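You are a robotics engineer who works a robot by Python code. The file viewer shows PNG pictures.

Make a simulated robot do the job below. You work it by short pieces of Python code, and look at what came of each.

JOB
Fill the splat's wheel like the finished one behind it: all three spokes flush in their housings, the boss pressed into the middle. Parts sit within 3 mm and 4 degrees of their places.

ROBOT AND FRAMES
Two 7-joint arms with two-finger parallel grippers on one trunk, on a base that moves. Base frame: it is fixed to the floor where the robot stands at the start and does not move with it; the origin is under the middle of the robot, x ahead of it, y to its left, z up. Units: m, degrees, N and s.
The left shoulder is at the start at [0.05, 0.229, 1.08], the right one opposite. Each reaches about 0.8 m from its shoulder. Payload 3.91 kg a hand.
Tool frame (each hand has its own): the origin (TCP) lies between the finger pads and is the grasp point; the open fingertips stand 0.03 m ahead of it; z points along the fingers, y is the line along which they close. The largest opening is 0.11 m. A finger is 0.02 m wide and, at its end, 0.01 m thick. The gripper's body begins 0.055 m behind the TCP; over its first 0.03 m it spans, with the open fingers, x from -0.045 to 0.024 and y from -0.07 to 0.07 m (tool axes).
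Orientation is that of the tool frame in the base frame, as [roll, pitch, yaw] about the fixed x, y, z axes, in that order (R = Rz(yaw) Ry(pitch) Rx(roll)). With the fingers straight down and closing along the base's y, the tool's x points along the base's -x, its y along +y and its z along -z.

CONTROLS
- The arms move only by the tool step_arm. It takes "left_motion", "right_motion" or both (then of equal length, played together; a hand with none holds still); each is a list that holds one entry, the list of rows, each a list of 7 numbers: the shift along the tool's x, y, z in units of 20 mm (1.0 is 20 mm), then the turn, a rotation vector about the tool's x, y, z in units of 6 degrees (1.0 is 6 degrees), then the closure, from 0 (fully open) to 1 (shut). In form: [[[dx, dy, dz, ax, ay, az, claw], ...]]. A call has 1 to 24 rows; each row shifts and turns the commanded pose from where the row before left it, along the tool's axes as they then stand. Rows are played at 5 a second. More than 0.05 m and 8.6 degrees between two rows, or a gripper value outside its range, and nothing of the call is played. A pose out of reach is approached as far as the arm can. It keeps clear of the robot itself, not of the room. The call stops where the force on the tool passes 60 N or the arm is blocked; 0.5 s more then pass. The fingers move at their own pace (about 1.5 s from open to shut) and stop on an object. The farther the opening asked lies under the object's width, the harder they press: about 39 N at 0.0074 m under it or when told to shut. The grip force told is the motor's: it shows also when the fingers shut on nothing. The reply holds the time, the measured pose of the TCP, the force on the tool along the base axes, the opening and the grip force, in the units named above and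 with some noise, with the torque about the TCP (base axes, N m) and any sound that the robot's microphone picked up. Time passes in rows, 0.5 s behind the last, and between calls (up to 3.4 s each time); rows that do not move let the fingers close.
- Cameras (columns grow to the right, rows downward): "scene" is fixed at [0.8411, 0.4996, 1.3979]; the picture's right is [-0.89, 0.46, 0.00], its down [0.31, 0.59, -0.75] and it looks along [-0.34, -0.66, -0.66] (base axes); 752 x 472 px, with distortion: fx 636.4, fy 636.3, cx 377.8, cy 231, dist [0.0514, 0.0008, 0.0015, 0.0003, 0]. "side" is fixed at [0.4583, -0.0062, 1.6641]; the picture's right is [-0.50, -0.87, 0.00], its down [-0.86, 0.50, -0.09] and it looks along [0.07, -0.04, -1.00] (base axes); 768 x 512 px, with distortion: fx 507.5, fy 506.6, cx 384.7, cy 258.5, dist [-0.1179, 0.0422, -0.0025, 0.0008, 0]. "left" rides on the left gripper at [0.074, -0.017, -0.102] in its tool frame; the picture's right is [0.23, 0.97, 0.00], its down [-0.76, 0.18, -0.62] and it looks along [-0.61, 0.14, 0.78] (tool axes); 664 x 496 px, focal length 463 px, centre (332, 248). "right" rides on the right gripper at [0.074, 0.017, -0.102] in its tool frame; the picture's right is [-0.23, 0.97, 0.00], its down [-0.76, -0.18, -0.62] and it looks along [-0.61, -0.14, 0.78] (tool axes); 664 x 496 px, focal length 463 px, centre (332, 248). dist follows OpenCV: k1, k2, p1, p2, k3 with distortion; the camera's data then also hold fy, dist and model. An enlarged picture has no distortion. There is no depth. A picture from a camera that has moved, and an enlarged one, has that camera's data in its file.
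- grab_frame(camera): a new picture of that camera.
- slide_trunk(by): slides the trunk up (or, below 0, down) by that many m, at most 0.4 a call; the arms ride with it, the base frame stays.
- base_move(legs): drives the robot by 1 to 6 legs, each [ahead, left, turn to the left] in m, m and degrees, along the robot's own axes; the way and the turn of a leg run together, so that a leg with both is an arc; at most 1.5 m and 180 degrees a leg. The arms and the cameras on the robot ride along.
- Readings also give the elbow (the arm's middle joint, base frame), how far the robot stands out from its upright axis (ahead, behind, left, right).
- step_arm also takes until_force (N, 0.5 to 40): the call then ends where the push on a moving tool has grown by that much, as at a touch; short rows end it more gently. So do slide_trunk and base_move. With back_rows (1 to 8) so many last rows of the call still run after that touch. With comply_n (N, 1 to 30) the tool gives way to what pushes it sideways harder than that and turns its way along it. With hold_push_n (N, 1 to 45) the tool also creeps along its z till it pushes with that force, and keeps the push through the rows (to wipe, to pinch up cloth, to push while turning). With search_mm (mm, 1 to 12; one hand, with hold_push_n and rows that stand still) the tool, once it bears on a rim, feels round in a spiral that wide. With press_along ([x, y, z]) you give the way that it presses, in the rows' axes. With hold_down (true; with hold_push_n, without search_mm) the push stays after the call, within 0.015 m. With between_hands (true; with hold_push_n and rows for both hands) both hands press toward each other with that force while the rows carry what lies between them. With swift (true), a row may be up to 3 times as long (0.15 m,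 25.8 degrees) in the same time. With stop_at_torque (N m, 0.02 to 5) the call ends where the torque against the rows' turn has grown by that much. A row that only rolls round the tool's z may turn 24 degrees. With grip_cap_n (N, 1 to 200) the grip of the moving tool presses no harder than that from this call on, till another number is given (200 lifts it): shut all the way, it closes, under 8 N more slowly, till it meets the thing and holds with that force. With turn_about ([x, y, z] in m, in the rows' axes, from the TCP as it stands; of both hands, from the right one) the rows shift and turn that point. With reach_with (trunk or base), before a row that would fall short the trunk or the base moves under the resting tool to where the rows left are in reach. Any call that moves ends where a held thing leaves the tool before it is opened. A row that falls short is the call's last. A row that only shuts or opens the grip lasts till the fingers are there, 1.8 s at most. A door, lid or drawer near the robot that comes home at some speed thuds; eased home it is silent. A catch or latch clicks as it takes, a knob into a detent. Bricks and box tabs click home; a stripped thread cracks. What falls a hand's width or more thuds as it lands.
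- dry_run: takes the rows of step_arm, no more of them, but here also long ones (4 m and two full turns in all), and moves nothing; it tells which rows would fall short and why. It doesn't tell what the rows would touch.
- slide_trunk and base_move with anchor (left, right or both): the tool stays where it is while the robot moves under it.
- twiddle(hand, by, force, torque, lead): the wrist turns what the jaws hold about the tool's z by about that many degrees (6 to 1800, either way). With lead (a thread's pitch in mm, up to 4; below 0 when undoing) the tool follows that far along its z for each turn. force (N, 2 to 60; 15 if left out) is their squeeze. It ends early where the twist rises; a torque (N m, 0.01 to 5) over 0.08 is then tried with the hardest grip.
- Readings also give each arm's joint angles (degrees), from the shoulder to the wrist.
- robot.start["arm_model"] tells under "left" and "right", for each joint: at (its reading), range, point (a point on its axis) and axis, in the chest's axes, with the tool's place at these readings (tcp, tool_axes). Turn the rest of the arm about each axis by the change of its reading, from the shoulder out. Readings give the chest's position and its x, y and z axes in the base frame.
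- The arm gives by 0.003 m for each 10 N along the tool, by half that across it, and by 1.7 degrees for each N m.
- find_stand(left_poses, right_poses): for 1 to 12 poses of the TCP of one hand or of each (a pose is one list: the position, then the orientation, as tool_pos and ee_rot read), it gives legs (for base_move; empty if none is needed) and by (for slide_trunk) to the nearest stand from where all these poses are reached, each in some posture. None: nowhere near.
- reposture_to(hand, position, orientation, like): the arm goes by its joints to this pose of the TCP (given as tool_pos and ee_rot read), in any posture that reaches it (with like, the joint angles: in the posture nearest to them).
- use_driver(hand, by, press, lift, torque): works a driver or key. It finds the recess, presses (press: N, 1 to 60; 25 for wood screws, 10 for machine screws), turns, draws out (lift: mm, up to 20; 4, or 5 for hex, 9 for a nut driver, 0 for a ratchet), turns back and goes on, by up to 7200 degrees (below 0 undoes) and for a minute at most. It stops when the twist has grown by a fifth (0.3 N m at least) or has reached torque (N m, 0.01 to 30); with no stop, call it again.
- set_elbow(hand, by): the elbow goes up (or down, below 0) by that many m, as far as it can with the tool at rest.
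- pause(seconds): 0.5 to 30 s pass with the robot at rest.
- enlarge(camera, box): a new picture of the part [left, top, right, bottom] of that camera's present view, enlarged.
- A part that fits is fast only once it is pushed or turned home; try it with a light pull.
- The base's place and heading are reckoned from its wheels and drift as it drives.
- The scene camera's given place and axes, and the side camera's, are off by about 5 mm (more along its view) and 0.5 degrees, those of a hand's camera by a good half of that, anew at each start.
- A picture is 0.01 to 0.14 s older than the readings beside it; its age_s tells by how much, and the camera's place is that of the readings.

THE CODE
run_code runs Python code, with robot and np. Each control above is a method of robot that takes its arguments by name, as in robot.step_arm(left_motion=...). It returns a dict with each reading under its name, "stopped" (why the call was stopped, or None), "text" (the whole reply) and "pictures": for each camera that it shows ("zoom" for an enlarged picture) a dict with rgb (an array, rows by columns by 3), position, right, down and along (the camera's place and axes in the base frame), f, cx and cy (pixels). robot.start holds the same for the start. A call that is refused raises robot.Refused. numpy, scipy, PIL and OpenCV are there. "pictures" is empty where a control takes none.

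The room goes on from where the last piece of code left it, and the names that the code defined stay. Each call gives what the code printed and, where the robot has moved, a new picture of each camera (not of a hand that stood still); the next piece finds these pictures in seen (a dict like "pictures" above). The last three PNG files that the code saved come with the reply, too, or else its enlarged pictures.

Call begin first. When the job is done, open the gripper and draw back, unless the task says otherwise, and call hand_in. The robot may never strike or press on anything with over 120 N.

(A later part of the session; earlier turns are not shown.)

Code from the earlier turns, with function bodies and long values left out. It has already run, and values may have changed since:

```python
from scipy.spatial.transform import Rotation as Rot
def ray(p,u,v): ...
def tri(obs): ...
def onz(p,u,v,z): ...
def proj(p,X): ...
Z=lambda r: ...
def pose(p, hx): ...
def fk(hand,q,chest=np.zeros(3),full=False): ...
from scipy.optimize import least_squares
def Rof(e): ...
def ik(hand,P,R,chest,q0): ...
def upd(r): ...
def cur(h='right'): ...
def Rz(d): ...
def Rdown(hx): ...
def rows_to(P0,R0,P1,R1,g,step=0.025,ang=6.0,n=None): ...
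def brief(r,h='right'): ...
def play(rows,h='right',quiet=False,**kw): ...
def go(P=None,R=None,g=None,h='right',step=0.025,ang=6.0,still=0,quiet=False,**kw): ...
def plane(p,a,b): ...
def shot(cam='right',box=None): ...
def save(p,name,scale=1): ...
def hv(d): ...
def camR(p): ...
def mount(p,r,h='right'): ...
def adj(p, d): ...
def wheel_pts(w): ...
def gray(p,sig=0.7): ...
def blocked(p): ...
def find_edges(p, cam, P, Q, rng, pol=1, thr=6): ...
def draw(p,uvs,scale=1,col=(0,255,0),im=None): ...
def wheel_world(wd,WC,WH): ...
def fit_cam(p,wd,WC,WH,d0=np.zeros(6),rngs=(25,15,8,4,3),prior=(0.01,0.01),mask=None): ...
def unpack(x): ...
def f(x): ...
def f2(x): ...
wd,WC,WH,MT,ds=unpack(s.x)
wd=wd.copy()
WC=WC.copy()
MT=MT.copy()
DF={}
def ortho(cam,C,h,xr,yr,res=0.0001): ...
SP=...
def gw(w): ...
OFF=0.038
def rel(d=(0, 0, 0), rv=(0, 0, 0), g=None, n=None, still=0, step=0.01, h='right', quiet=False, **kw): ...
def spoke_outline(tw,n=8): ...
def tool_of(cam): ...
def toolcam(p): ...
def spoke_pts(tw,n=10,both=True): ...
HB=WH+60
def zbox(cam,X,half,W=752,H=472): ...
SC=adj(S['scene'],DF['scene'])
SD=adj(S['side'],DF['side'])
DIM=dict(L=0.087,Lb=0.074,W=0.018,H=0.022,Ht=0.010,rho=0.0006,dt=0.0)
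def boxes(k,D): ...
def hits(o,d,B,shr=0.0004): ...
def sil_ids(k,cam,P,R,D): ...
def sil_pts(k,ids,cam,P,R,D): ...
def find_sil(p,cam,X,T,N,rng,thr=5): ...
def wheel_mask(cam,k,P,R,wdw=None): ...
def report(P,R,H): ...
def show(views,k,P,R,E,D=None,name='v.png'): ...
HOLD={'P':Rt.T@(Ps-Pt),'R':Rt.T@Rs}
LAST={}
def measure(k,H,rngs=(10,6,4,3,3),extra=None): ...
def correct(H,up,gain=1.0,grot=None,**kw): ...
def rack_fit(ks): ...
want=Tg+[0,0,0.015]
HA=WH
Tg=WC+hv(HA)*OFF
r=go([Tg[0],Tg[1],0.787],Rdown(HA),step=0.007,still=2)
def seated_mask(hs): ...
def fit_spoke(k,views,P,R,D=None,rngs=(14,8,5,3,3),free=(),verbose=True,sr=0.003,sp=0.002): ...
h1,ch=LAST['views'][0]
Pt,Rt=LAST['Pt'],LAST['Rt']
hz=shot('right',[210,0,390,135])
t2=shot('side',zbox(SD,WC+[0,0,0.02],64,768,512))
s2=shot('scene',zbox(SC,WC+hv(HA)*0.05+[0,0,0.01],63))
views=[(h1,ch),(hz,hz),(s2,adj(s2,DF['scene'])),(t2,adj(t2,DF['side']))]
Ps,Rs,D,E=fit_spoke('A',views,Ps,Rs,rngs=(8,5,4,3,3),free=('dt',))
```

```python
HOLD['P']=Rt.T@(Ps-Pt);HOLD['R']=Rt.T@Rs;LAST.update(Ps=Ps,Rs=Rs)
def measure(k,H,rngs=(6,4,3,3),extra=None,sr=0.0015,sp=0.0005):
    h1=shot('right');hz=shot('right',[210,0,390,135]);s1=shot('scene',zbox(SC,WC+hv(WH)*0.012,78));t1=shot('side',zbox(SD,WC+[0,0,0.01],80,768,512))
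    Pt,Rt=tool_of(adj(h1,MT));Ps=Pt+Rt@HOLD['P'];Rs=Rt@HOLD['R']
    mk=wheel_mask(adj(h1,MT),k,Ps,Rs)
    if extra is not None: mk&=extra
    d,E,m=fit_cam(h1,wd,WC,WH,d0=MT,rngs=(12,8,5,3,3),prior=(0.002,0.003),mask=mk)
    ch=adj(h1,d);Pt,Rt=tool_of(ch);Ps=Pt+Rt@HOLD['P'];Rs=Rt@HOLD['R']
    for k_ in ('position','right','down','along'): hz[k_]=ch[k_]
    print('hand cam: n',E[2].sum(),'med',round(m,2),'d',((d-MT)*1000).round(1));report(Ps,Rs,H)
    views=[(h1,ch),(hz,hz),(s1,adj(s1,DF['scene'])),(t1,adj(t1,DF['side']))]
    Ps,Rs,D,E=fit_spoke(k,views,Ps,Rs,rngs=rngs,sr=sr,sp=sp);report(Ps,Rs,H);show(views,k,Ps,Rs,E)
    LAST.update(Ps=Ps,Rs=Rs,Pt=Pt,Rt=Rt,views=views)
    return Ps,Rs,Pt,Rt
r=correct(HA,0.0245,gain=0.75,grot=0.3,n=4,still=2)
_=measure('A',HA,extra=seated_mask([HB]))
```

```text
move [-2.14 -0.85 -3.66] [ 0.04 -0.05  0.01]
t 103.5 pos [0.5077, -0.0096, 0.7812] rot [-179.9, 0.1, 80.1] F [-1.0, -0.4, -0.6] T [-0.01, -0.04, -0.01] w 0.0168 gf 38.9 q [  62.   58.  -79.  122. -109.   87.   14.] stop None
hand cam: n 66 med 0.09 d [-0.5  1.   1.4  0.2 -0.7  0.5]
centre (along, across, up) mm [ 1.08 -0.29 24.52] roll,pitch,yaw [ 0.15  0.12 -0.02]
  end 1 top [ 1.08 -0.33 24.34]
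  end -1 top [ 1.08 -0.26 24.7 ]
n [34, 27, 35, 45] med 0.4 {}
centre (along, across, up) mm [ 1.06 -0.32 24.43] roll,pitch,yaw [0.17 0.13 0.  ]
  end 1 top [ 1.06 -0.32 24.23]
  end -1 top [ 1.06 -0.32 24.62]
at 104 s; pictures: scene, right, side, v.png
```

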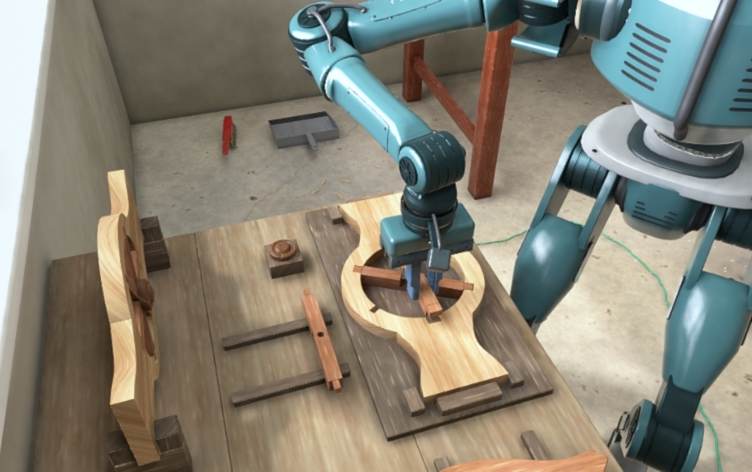

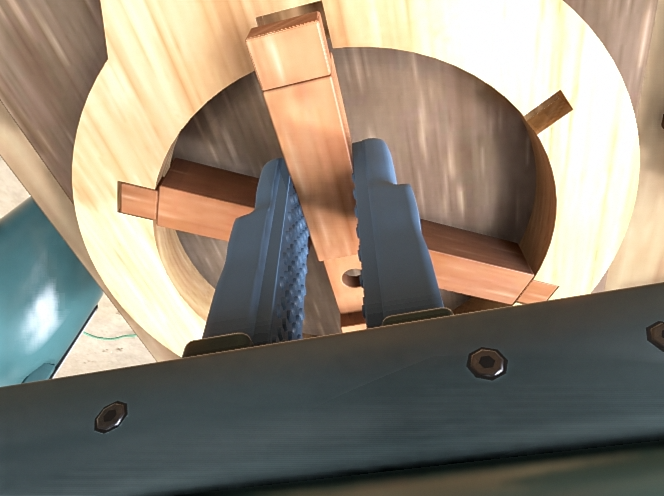

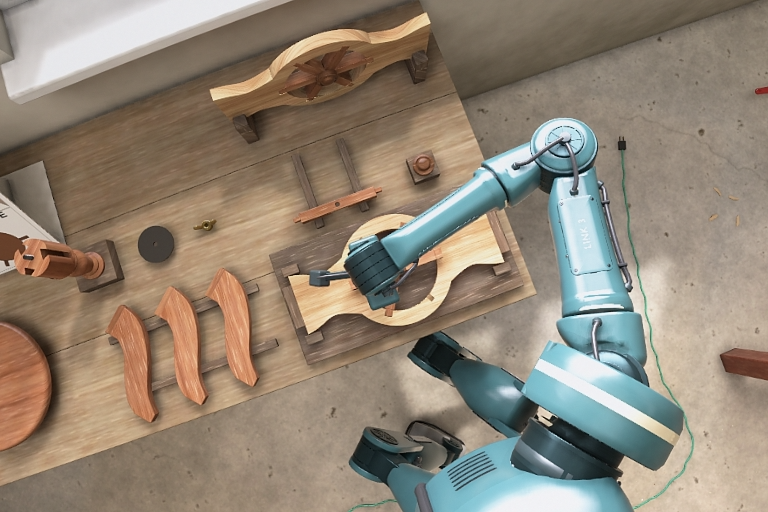

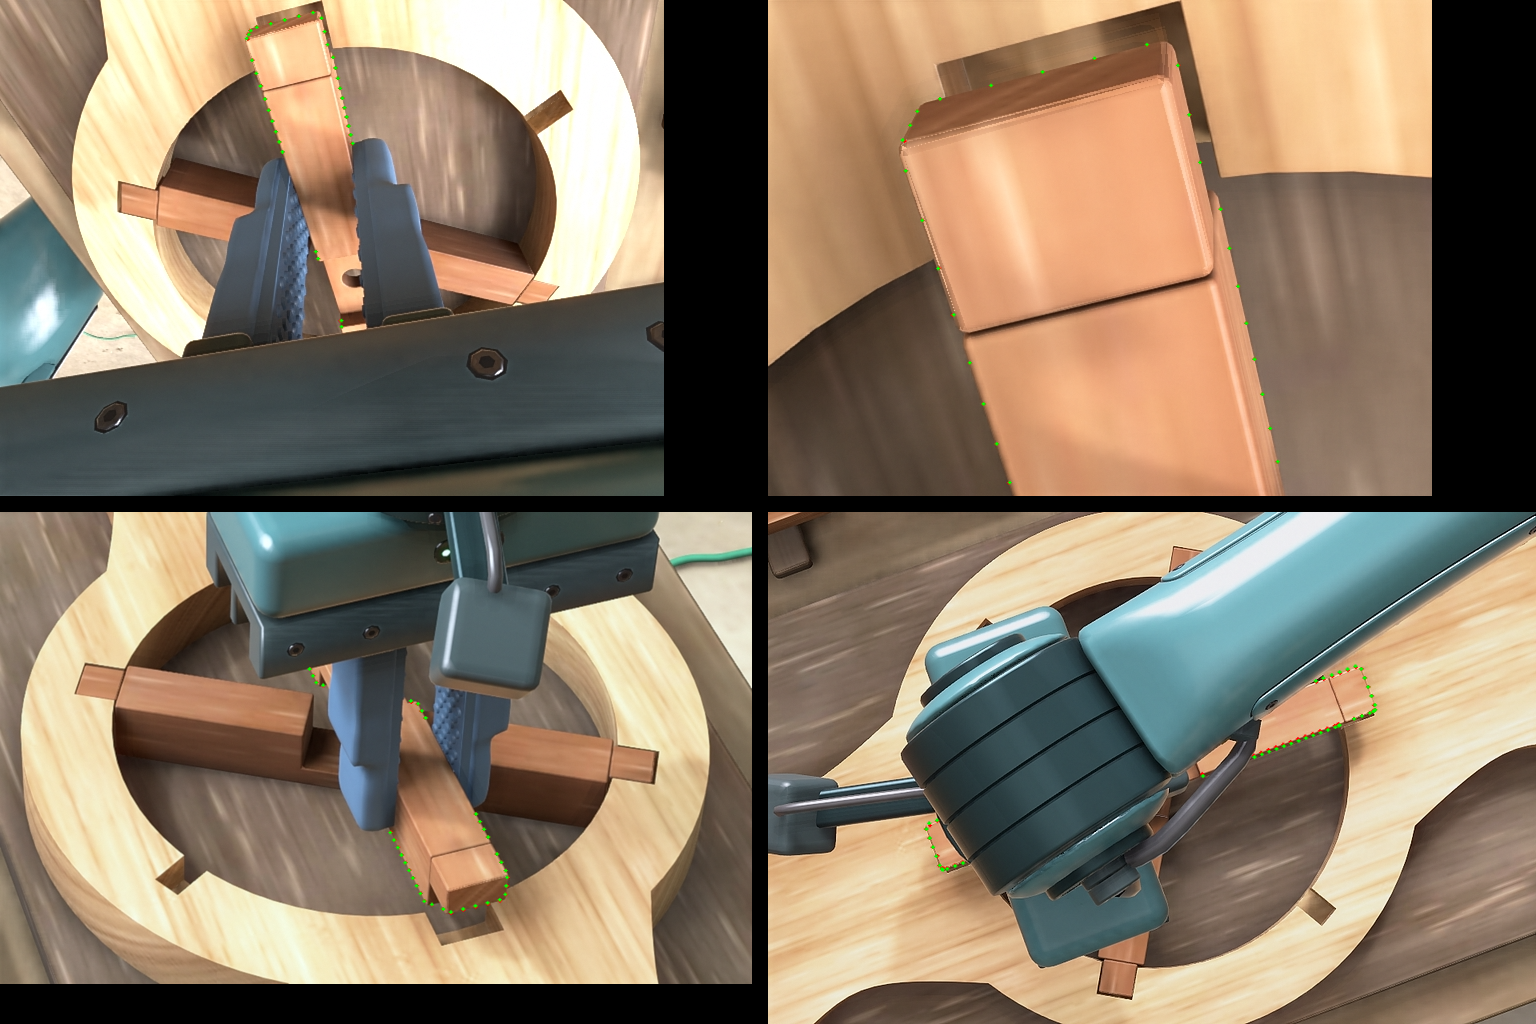

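```python
def err(H): return Rz(H).T@(LAST['Ps']-WC)*1000
r=correct(HA,0.0232,gain=0.7,grot=0.0,n=3,still=2)
_=measure('A',HA,extra=seated_mask([HB]))
if np.abs(err(HA)[:2]).max()<0.55:
    r=correct(HA,0.0130,gain=0.6,grot=0.0,step=0.0012,until_force=4,still=2)
    _=measure('A',HA,extra=seated_mask([HB]))
```

```text
move [-0.35 -0.69 -1.23] [ 0. -0. -0.]
t 104.6 pos [0.5081, -0.0106, 0.7799] rot [-179.9, 0.1, 80.1] F [0.3, -0.5, -1.0] T [0.01, -0.01, 0.02] w 0.0168 gf 38.5 q [  62.   58.  -79.  122. -110.   87.   13.] stop None
hand cam: n 66 med 0.13 d [-0.6  1.   1.6 -0.2  0.2 -0.3]
centre (along, across, up) mm [-0.12 -0.9  23.25] roll,pitch,yaw [ 0.12  0.11 -0.01]
  end 1 top [-0.12 -0.92 23.09]
  end -1 top [-0.12 -0.88 23.41]
n [36, 27, 35, 45] med 0.4 {}
centre (along, across, up) mm [-0.12 -0.92 23.28] roll,pitch,yaw [ 0.13  0.12 -0.01]
  end 1 top [-0.12 -0.93 23.1 ]
  end -1 top [-0.12 -0.91 23.46]
at 105 s; pictures: scene, side, v.png
```

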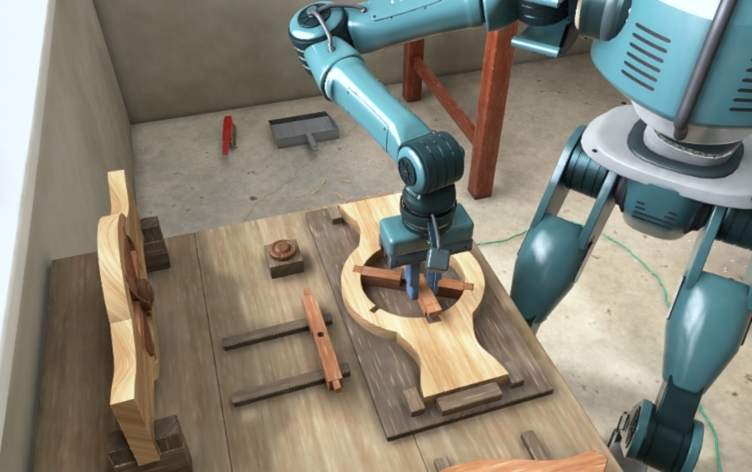

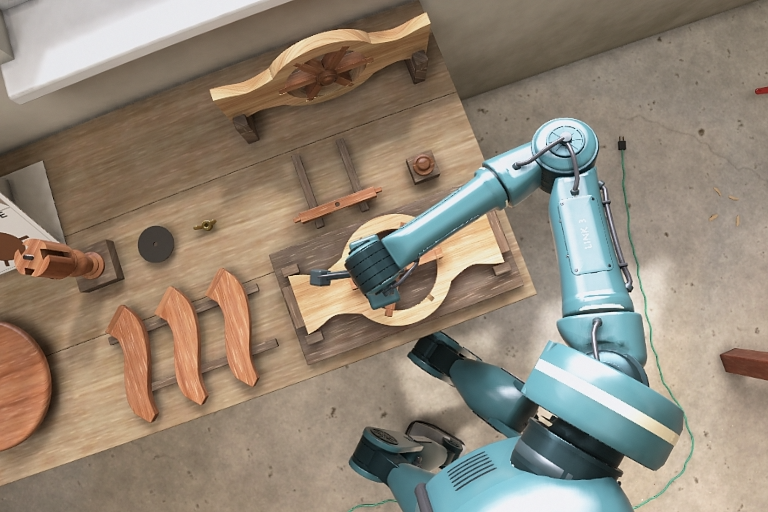

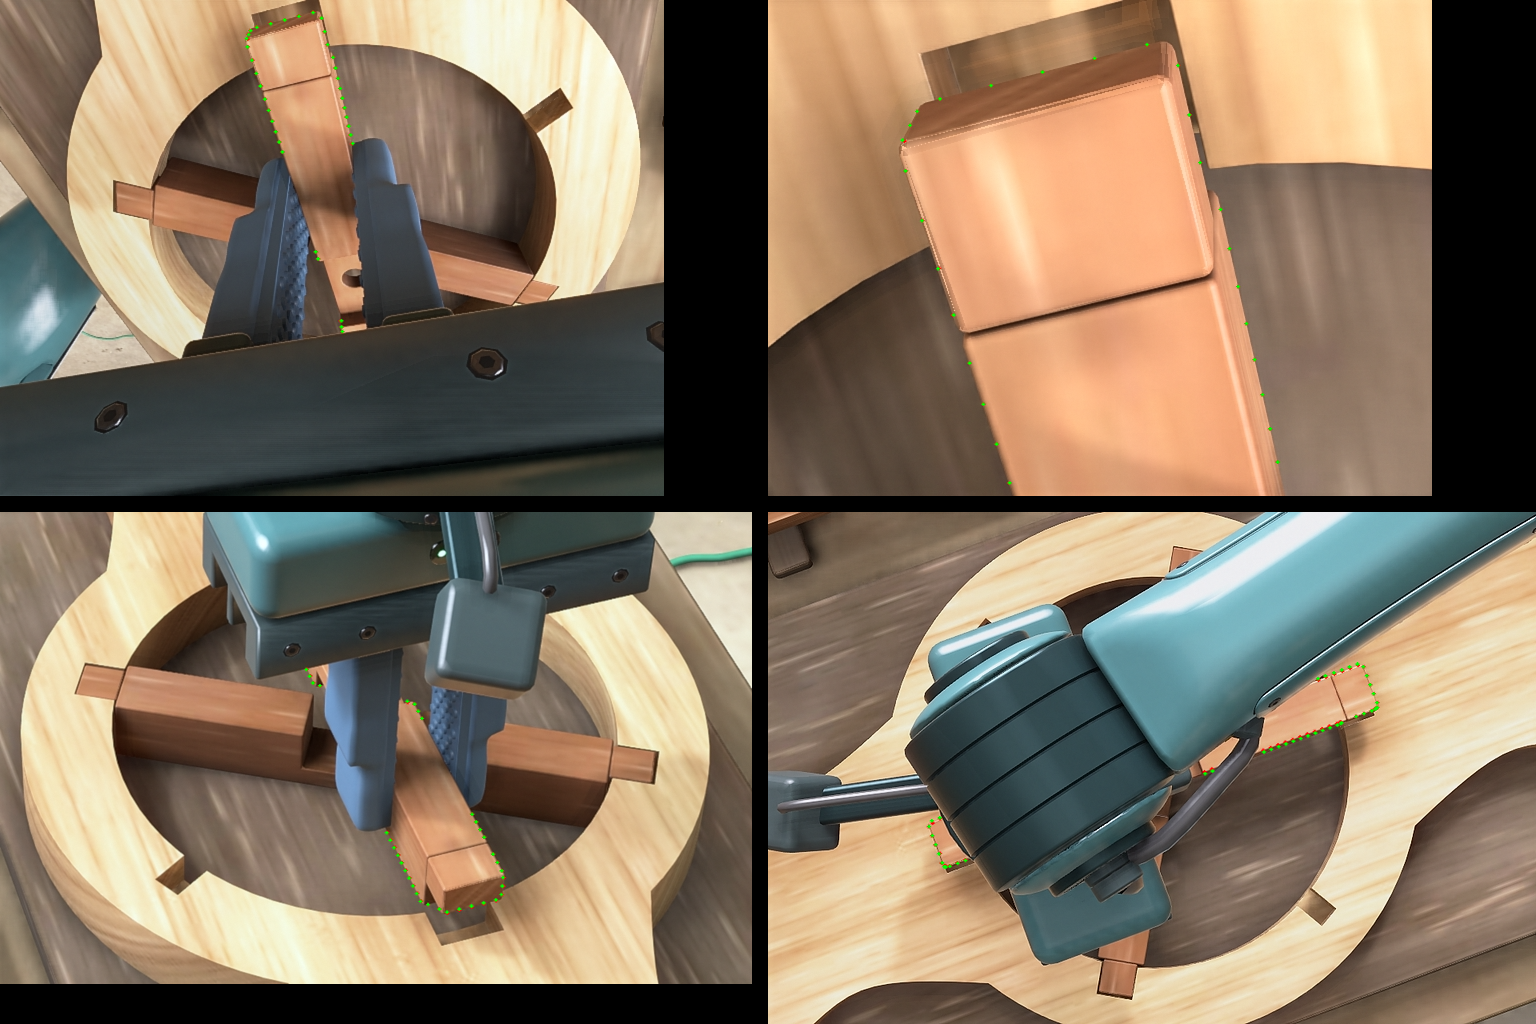

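```python
r=correct(HA,0.0222,gain=0.55,grot=0.0,n=3,still=2)
_=measure('A',HA,extra=seated_mask([HB]))
if np.abs(err(HA)[:2]).max()<0.6:
    r=correct(HA,0.0130,gain=0.6,grot=0.0,step=0.0012,until_force=4,still=2)
    _=measure('A',HA,extra=seated_mask([HB]))
```

```text
move [-0.49  0.15 -1.08] [ 0. -0.  0.]
t 105.7 pos [0.5076, -0.0094, 0.7787] rot [-179.9, 0.1, 80.1] F [0.3, 0.4, -0.6] T [0.05, 0.01, -0.01] w 0.0168 gf 38.6 q [  62.   58.  -79.  122. -110.   87.   14.] stop None
hand cam: n 65 med 0.13 d [ 0.   0.4  1.1  0.9 -0.5  0.5]
centre (along, across, up) mm [ 0.23  0.14 23.1 ] roll,pitch,yaw [ 0.15  0.16 -0.  ]
  end 1 top [ 0.23  0.14 22.86]
  end -1 top [ 0.23  0.15 23.34]
n [35, 27, 35, 46] med 0.37 {}
centre (along, across, up) mm [ 0.22  0.13 23.1 ] roll,pitch,yaw [0.17 0.16 0.  ]
  end 1 top [ 0.22  0.13 22.85]
  end -1 top [ 0.22  0.12 23.34]
move [  0.05  -0.14 -10.1 ] [ 0. -0. -0.]
t 108.3 pos [0.506, -0.0091, 0.7713] rot [-179.9, 0.1, 80.1] F [-0.3, 0.3, 0.7] T [-0.03, 0.02, -0.02] w 0.0168 gf 39.5 q [  61.   57.  -80.  122. -111.   86.   14.] stop stopped in row 10 (right hand): the force on the tool changed by as much as was asked; the commanded pose now lies on the row's line, as far along as the tool got
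hand cam: n 59 med 0.1 d [0.2 0.2 0.5 0.  0.5 0.6]
centre (along, across, up) mm [ 0.53  1.01 14.83] roll,pitch,yaw [ 0.16  0.15 -0.02]
  end 1 top [ 0.53  0.98 14.61]
  end -1 top [ 0.53  1.03 15.06]
n [36, 27, 33, 45] med 0.5 {}
centre (along, across, up) mm [ 0.51  1.01 14.76] roll,pitch,yaw [ 0.16  0.16 -0.01]
  end 1 top [ 0.51  0.99 14.52]
  end -1 top [ 0.51  1.02 15.  ]
at 108 s; pictures: scene, right, side, v.png
```

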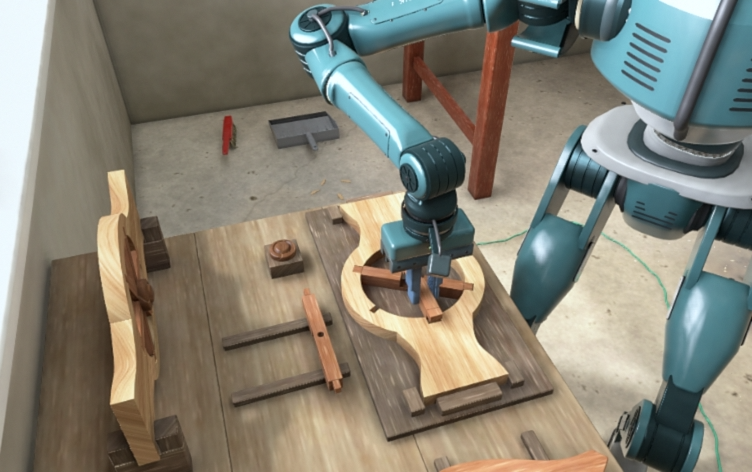

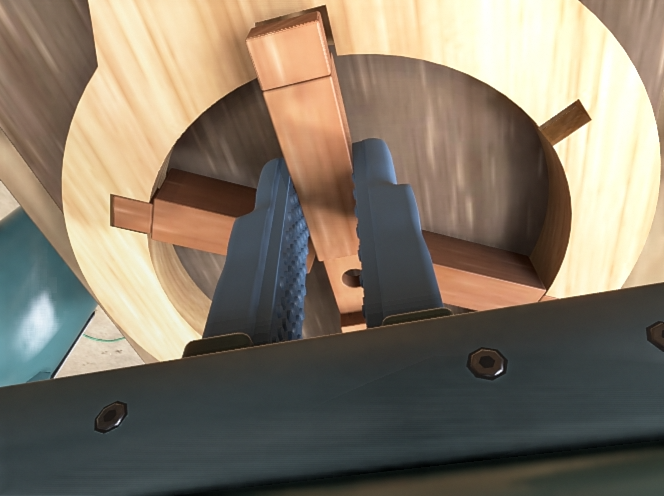

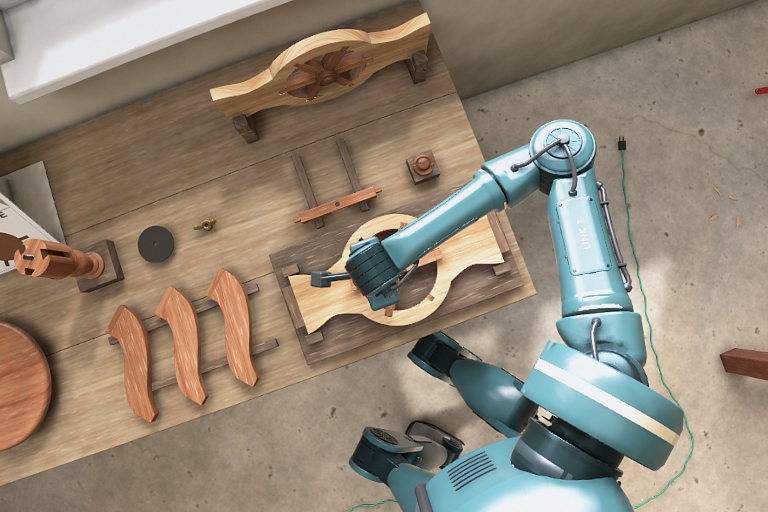

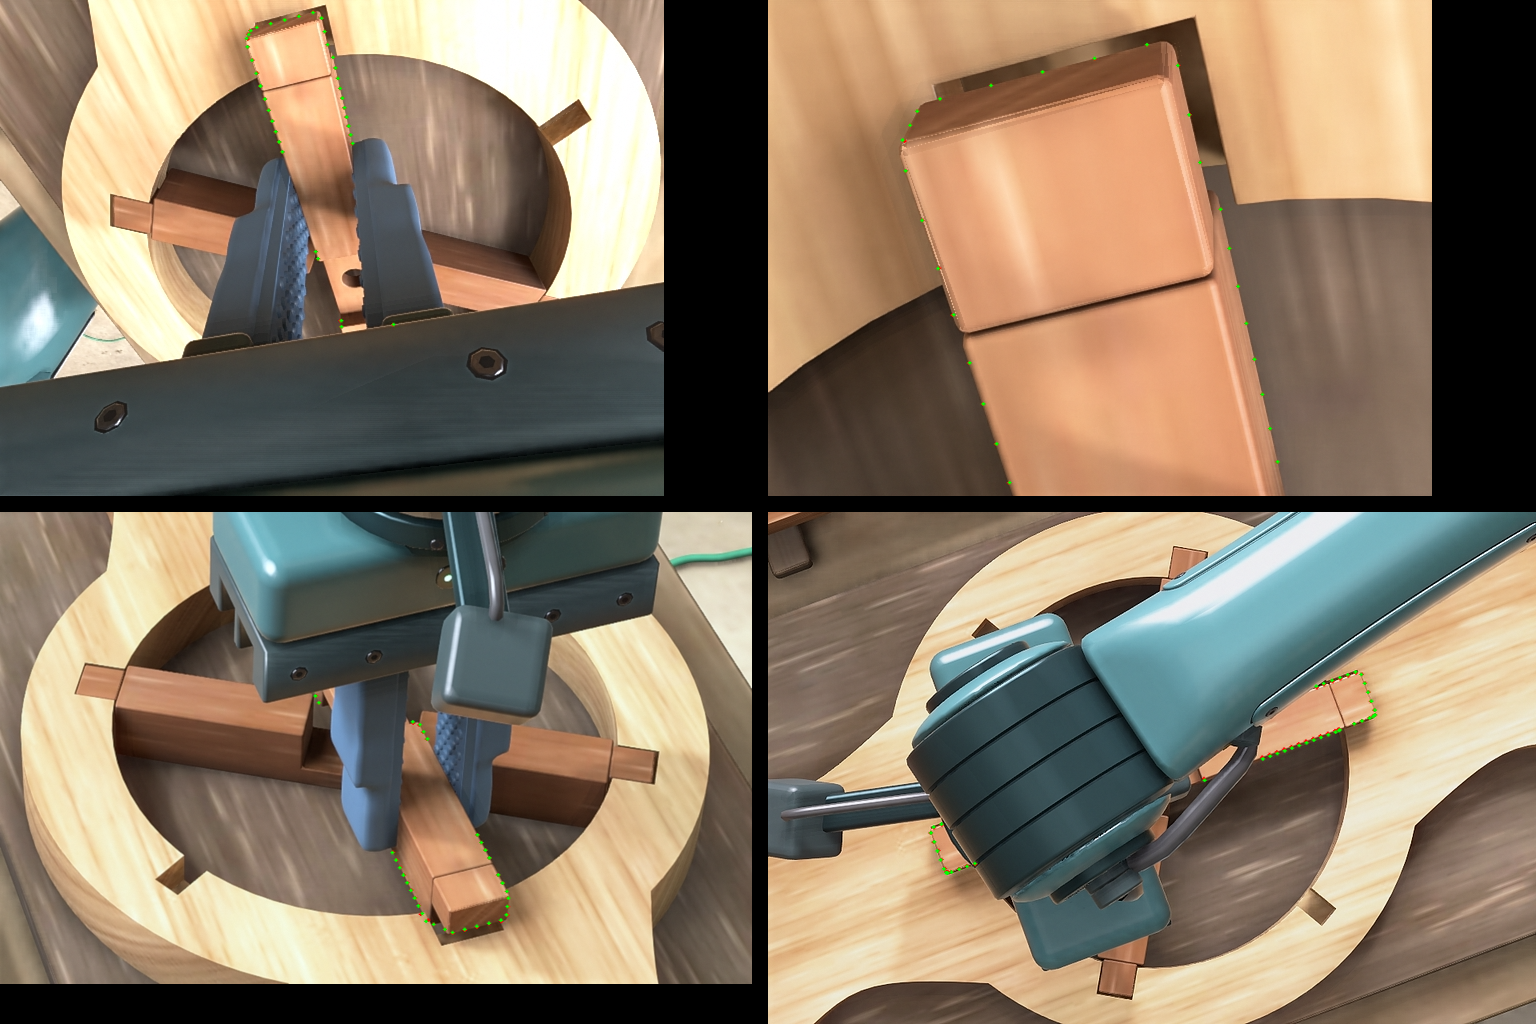

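```python
r=correct(HA,0.0150,gain=0.6,grot=0.0,n=3,still=2)
_=measure('A',HA,extra=seated_mask([HB]))
```

```text
move [ 0.54 -0.4   0.24] [ 0. -0.  0.]
t 109.3 pos [0.5069, -0.0116, 0.7735] rot [-179.9, 0.1, 80.1] F [0.0, -0.4, 0.2] T [0.04, 0.05, -0.01] w 0.0168 gf 39.1 q [  61.   57.  -80.  122. -111.   86.   13.] stop None
hand cam: n 58 med 0.14 d [ 0.4  1.1  0.4 -0.9 -0.2  0.3]
centre (along, across, up) mm [ 0.14  0.06 14.83] roll,pitch,yaw [ 0.13  0.18 -0.03]
  end 1 top [ 0.14  0.02 14.56]
  end -1 top [ 0.14  0.1  15.1 ]
n [36, 26, 31, 43] med 0.44 {}
centre (along, across, up) mm [ 0.11  0.04 14.71] roll,pitch,yaw [0.13 0.18 0.  ]
  end 1 top [ 0.11  0.04 14.43]
  end -1 top [ 0.11  0.04 14.99]
at 109 s; pictures: scene, side, v.png
```

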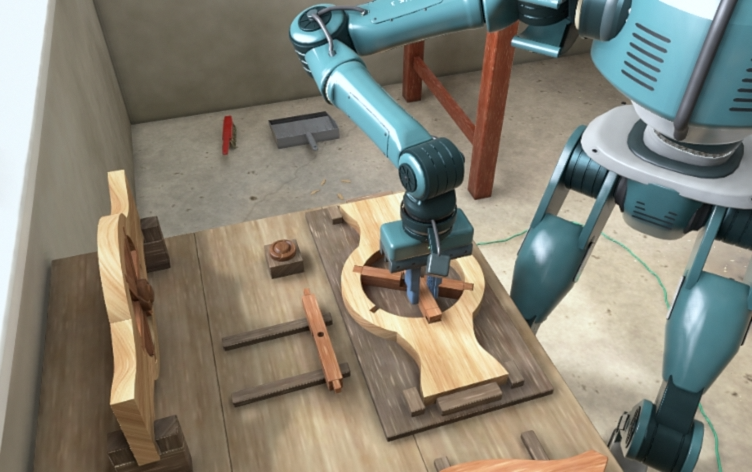

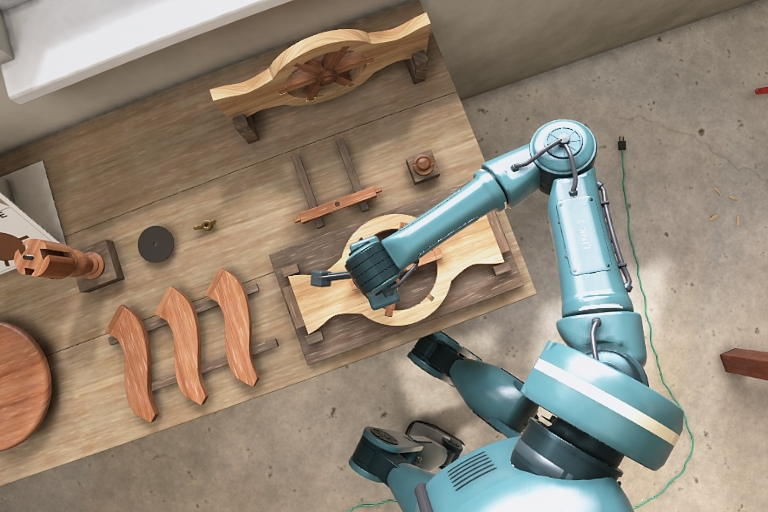

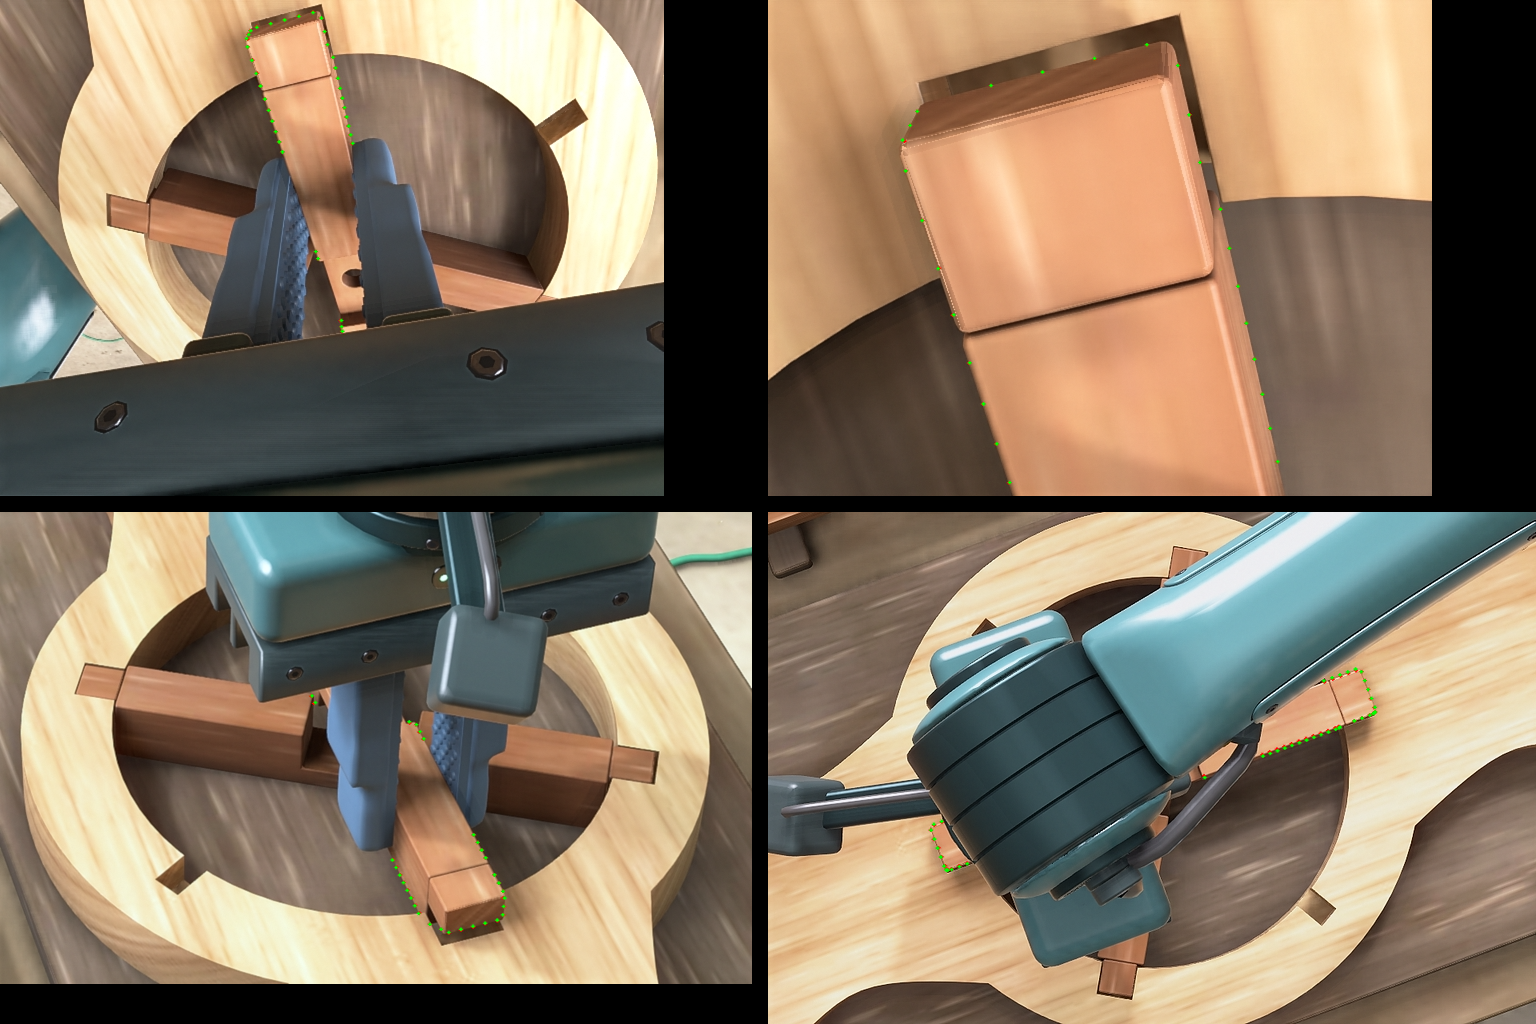

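```python
r=correct(HA,0.0116,gain=0.5,grot=0.0,step=0.0007,until_force=4,still=1)
_=measure('A',HA,extra=seated_mask([HB]))
e=err(HA)
if not r['stopped'] and abs(e[0])<0.45 and abs(e[1])<0.33:
    r=correct(HA,0.007,gain=0.5,grot=0.0,step=0.0007,until_force=4,still=1)
    _=measure('A',HA,extra=seated_mask([HB]))
```

```text
move [ 0.01 -0.06 -3.11] [ 0. -0. -0.]
t 110.7 pos [0.5084, -0.0107, 0.7689] rot [-179.9, 0.1, 80.1] F [0.6, 0.1, -1.9] T [0.01, -0.06, -0.01] w 0.0168 gf 38.8 q [  60.   57.  -80.  121. -111.   86.   13.] stop None
hand cam: n 56 med 0.11 d [ 0.6 -0.6  1.1  0.3  1.   2. ]
centre (along, across, up) mm [ 0.14 -0.07 12.29] roll,pitch,yaw [ 0.14  0.05 -0.01]
  end 1 top [ 0.14 -0.1  12.21]
  end -1 top [ 0.14 -0.05 12.36]
n [35, 26, 30, 44] med 0.5 {}
centre (along, across, up) mm [ 0.1  -0.09 12.11] roll,pitch,yaw [0.14 0.06 0.01]
  end 1 top [ 0.1  -0.07 12.02]
  end -1 top [ 0.1 -0.1 12.2]
move [-0.05 -0.04 -5.11] [ 0. -0. -0.]
t 112.7 pos [0.5076, -0.0098, 0.7634] rot [-179.9, 0.1, 80.1] F [0.1, 0.0, -0.1] T [0.01, -0.02, 0.02] w 0.0168 gf 39.2 q [  60.   57.  -80.  121. -112.   85.   13.] stop None
hand cam: n 57 med 0.13 d [ 0.1 -0.9  2.   1.8 -1.8 -1. ]
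centre (along, across, up) mm [-0.11 -0.11  6.4 ] roll,pitch,yaw [ 0.14  0.04 -0.03]
  end 1 top [-0.11 -0.15  6.34]
  end -1 top [-0.11 -0.07  6.45]
n [36, 26, 29, 44] med 0.44 {}
centre (along, across, up) mm [-0.15 -0.14  6.48] roll,pitch,yaw [ 0.15  0.04 -0.01]
  end 1 top [-0.15 -0.15  6.42]
  end -1 top [-0.15 -0.13  6.55]
at 113 s; pictures: scene, right, side, v.png
```

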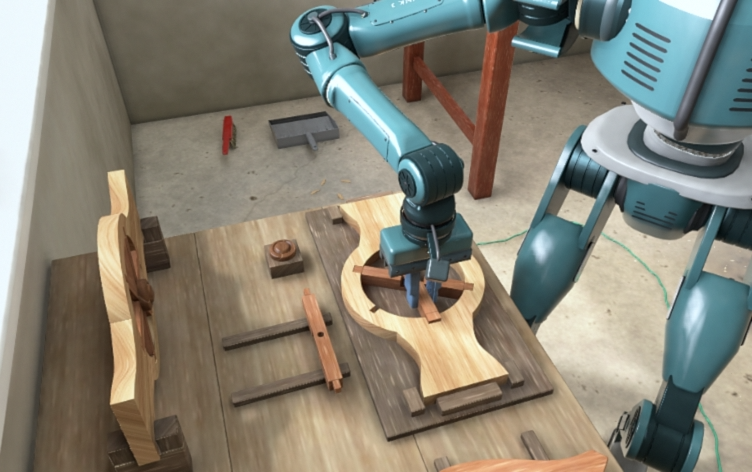

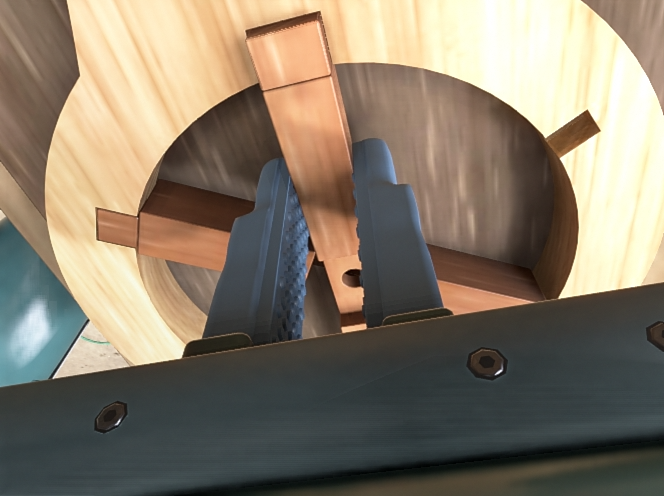

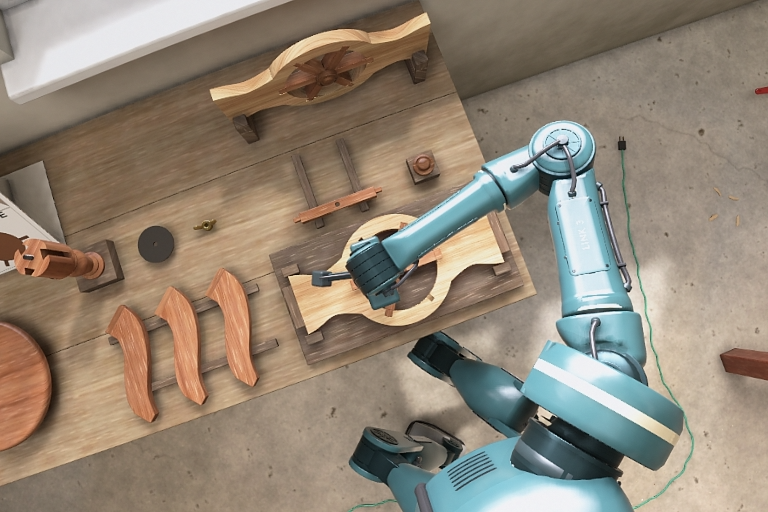

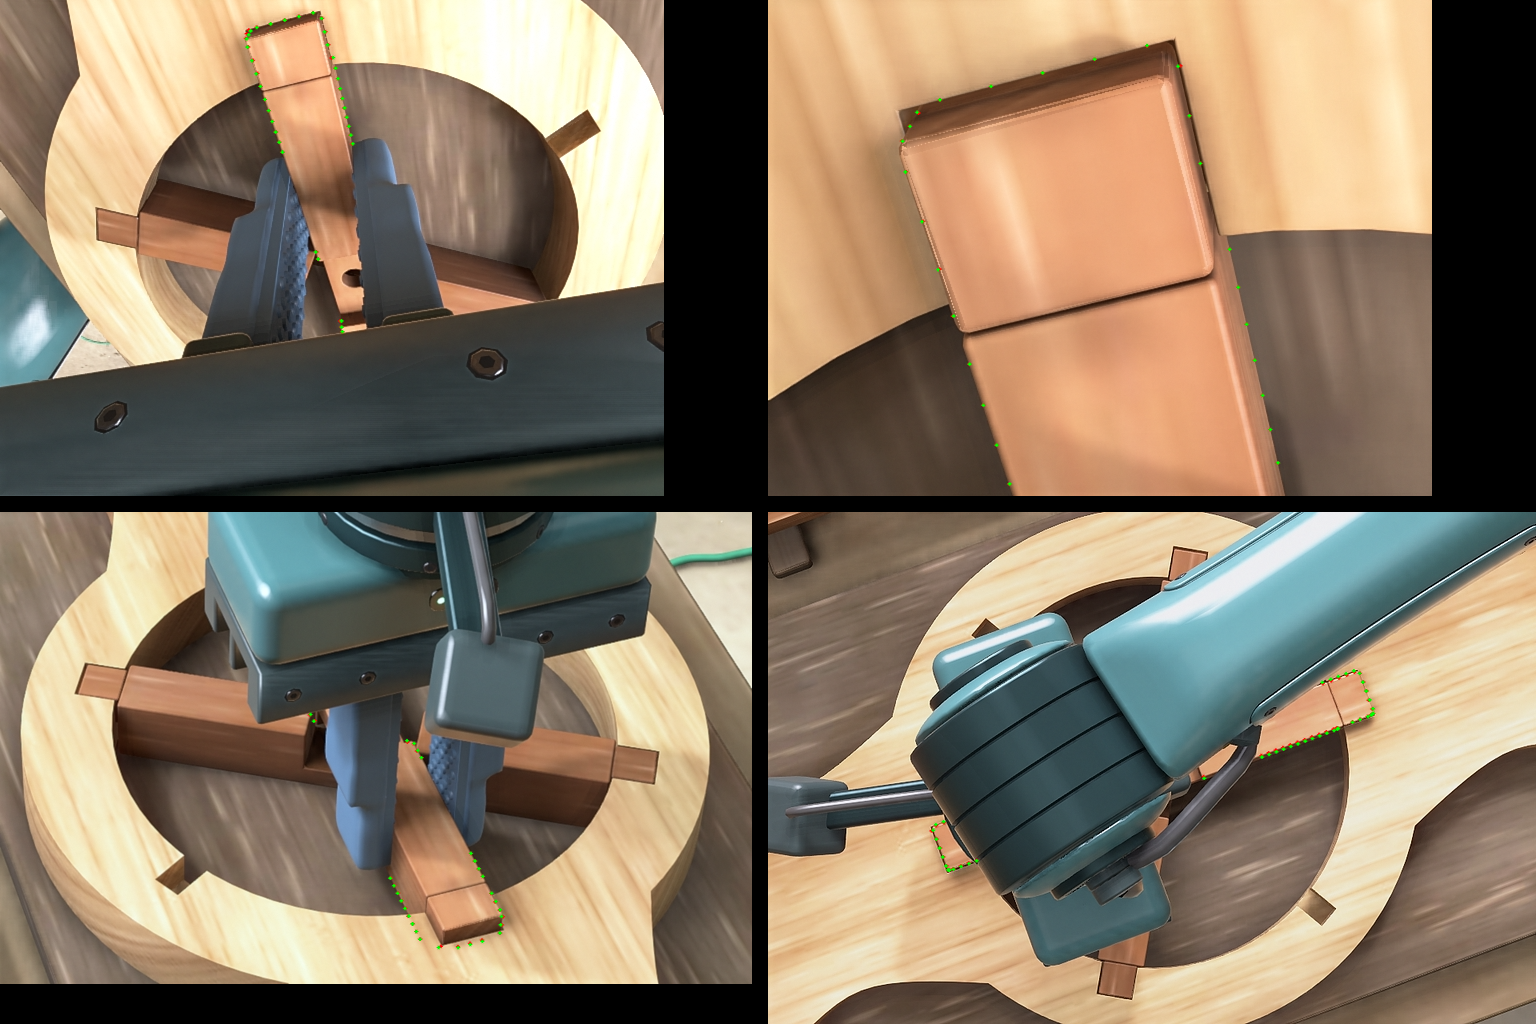

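```python
r=rel([0,0,-0.009],step=0.0007,until_force=7)
_=measure('A',HA,extra=seated_mask([HB]))
```

```text
t 116.0 pos [0.5069, -0.0101, 0.757] rot [-179.9, 0.1, 80.2] F [0.9, -0.2, 0.7] T [0.03, -0.04, 0.04] w 0.0168 gf 39.0 q [  59.   57.  -80.  120. -112.   84.   13.] stop stopped in row 13 (right hand): the force on the tool changed by as much as was asked; the commanded pose now lies on the row's line, as far along as the tool got
hand cam: n 55 med 0.11 d [ 0.2  0.4  1.2  1.  -1.5 -0.5]
centre (along, across, up) mm [0.42 0.03 0.82] roll,pitch,yaw [0.11 0.13 0.06]
  end 1 top [0.42 0.12 0.62]
  end -1 top [ 0.42 -0.06  1.01]
n [28, 17, 16, 42] med 0.36 {}
centre (along, across, up) mm [ 0.63 -0.06  1.  ] roll,pitch,yaw [0.12 0.13 0.15]
  end 1 top [0.63 0.16 0.8 ]
  end -1 top [ 0.63 -0.28  1.19]
at 116 s; pictures: scene, right, side, v.png
```

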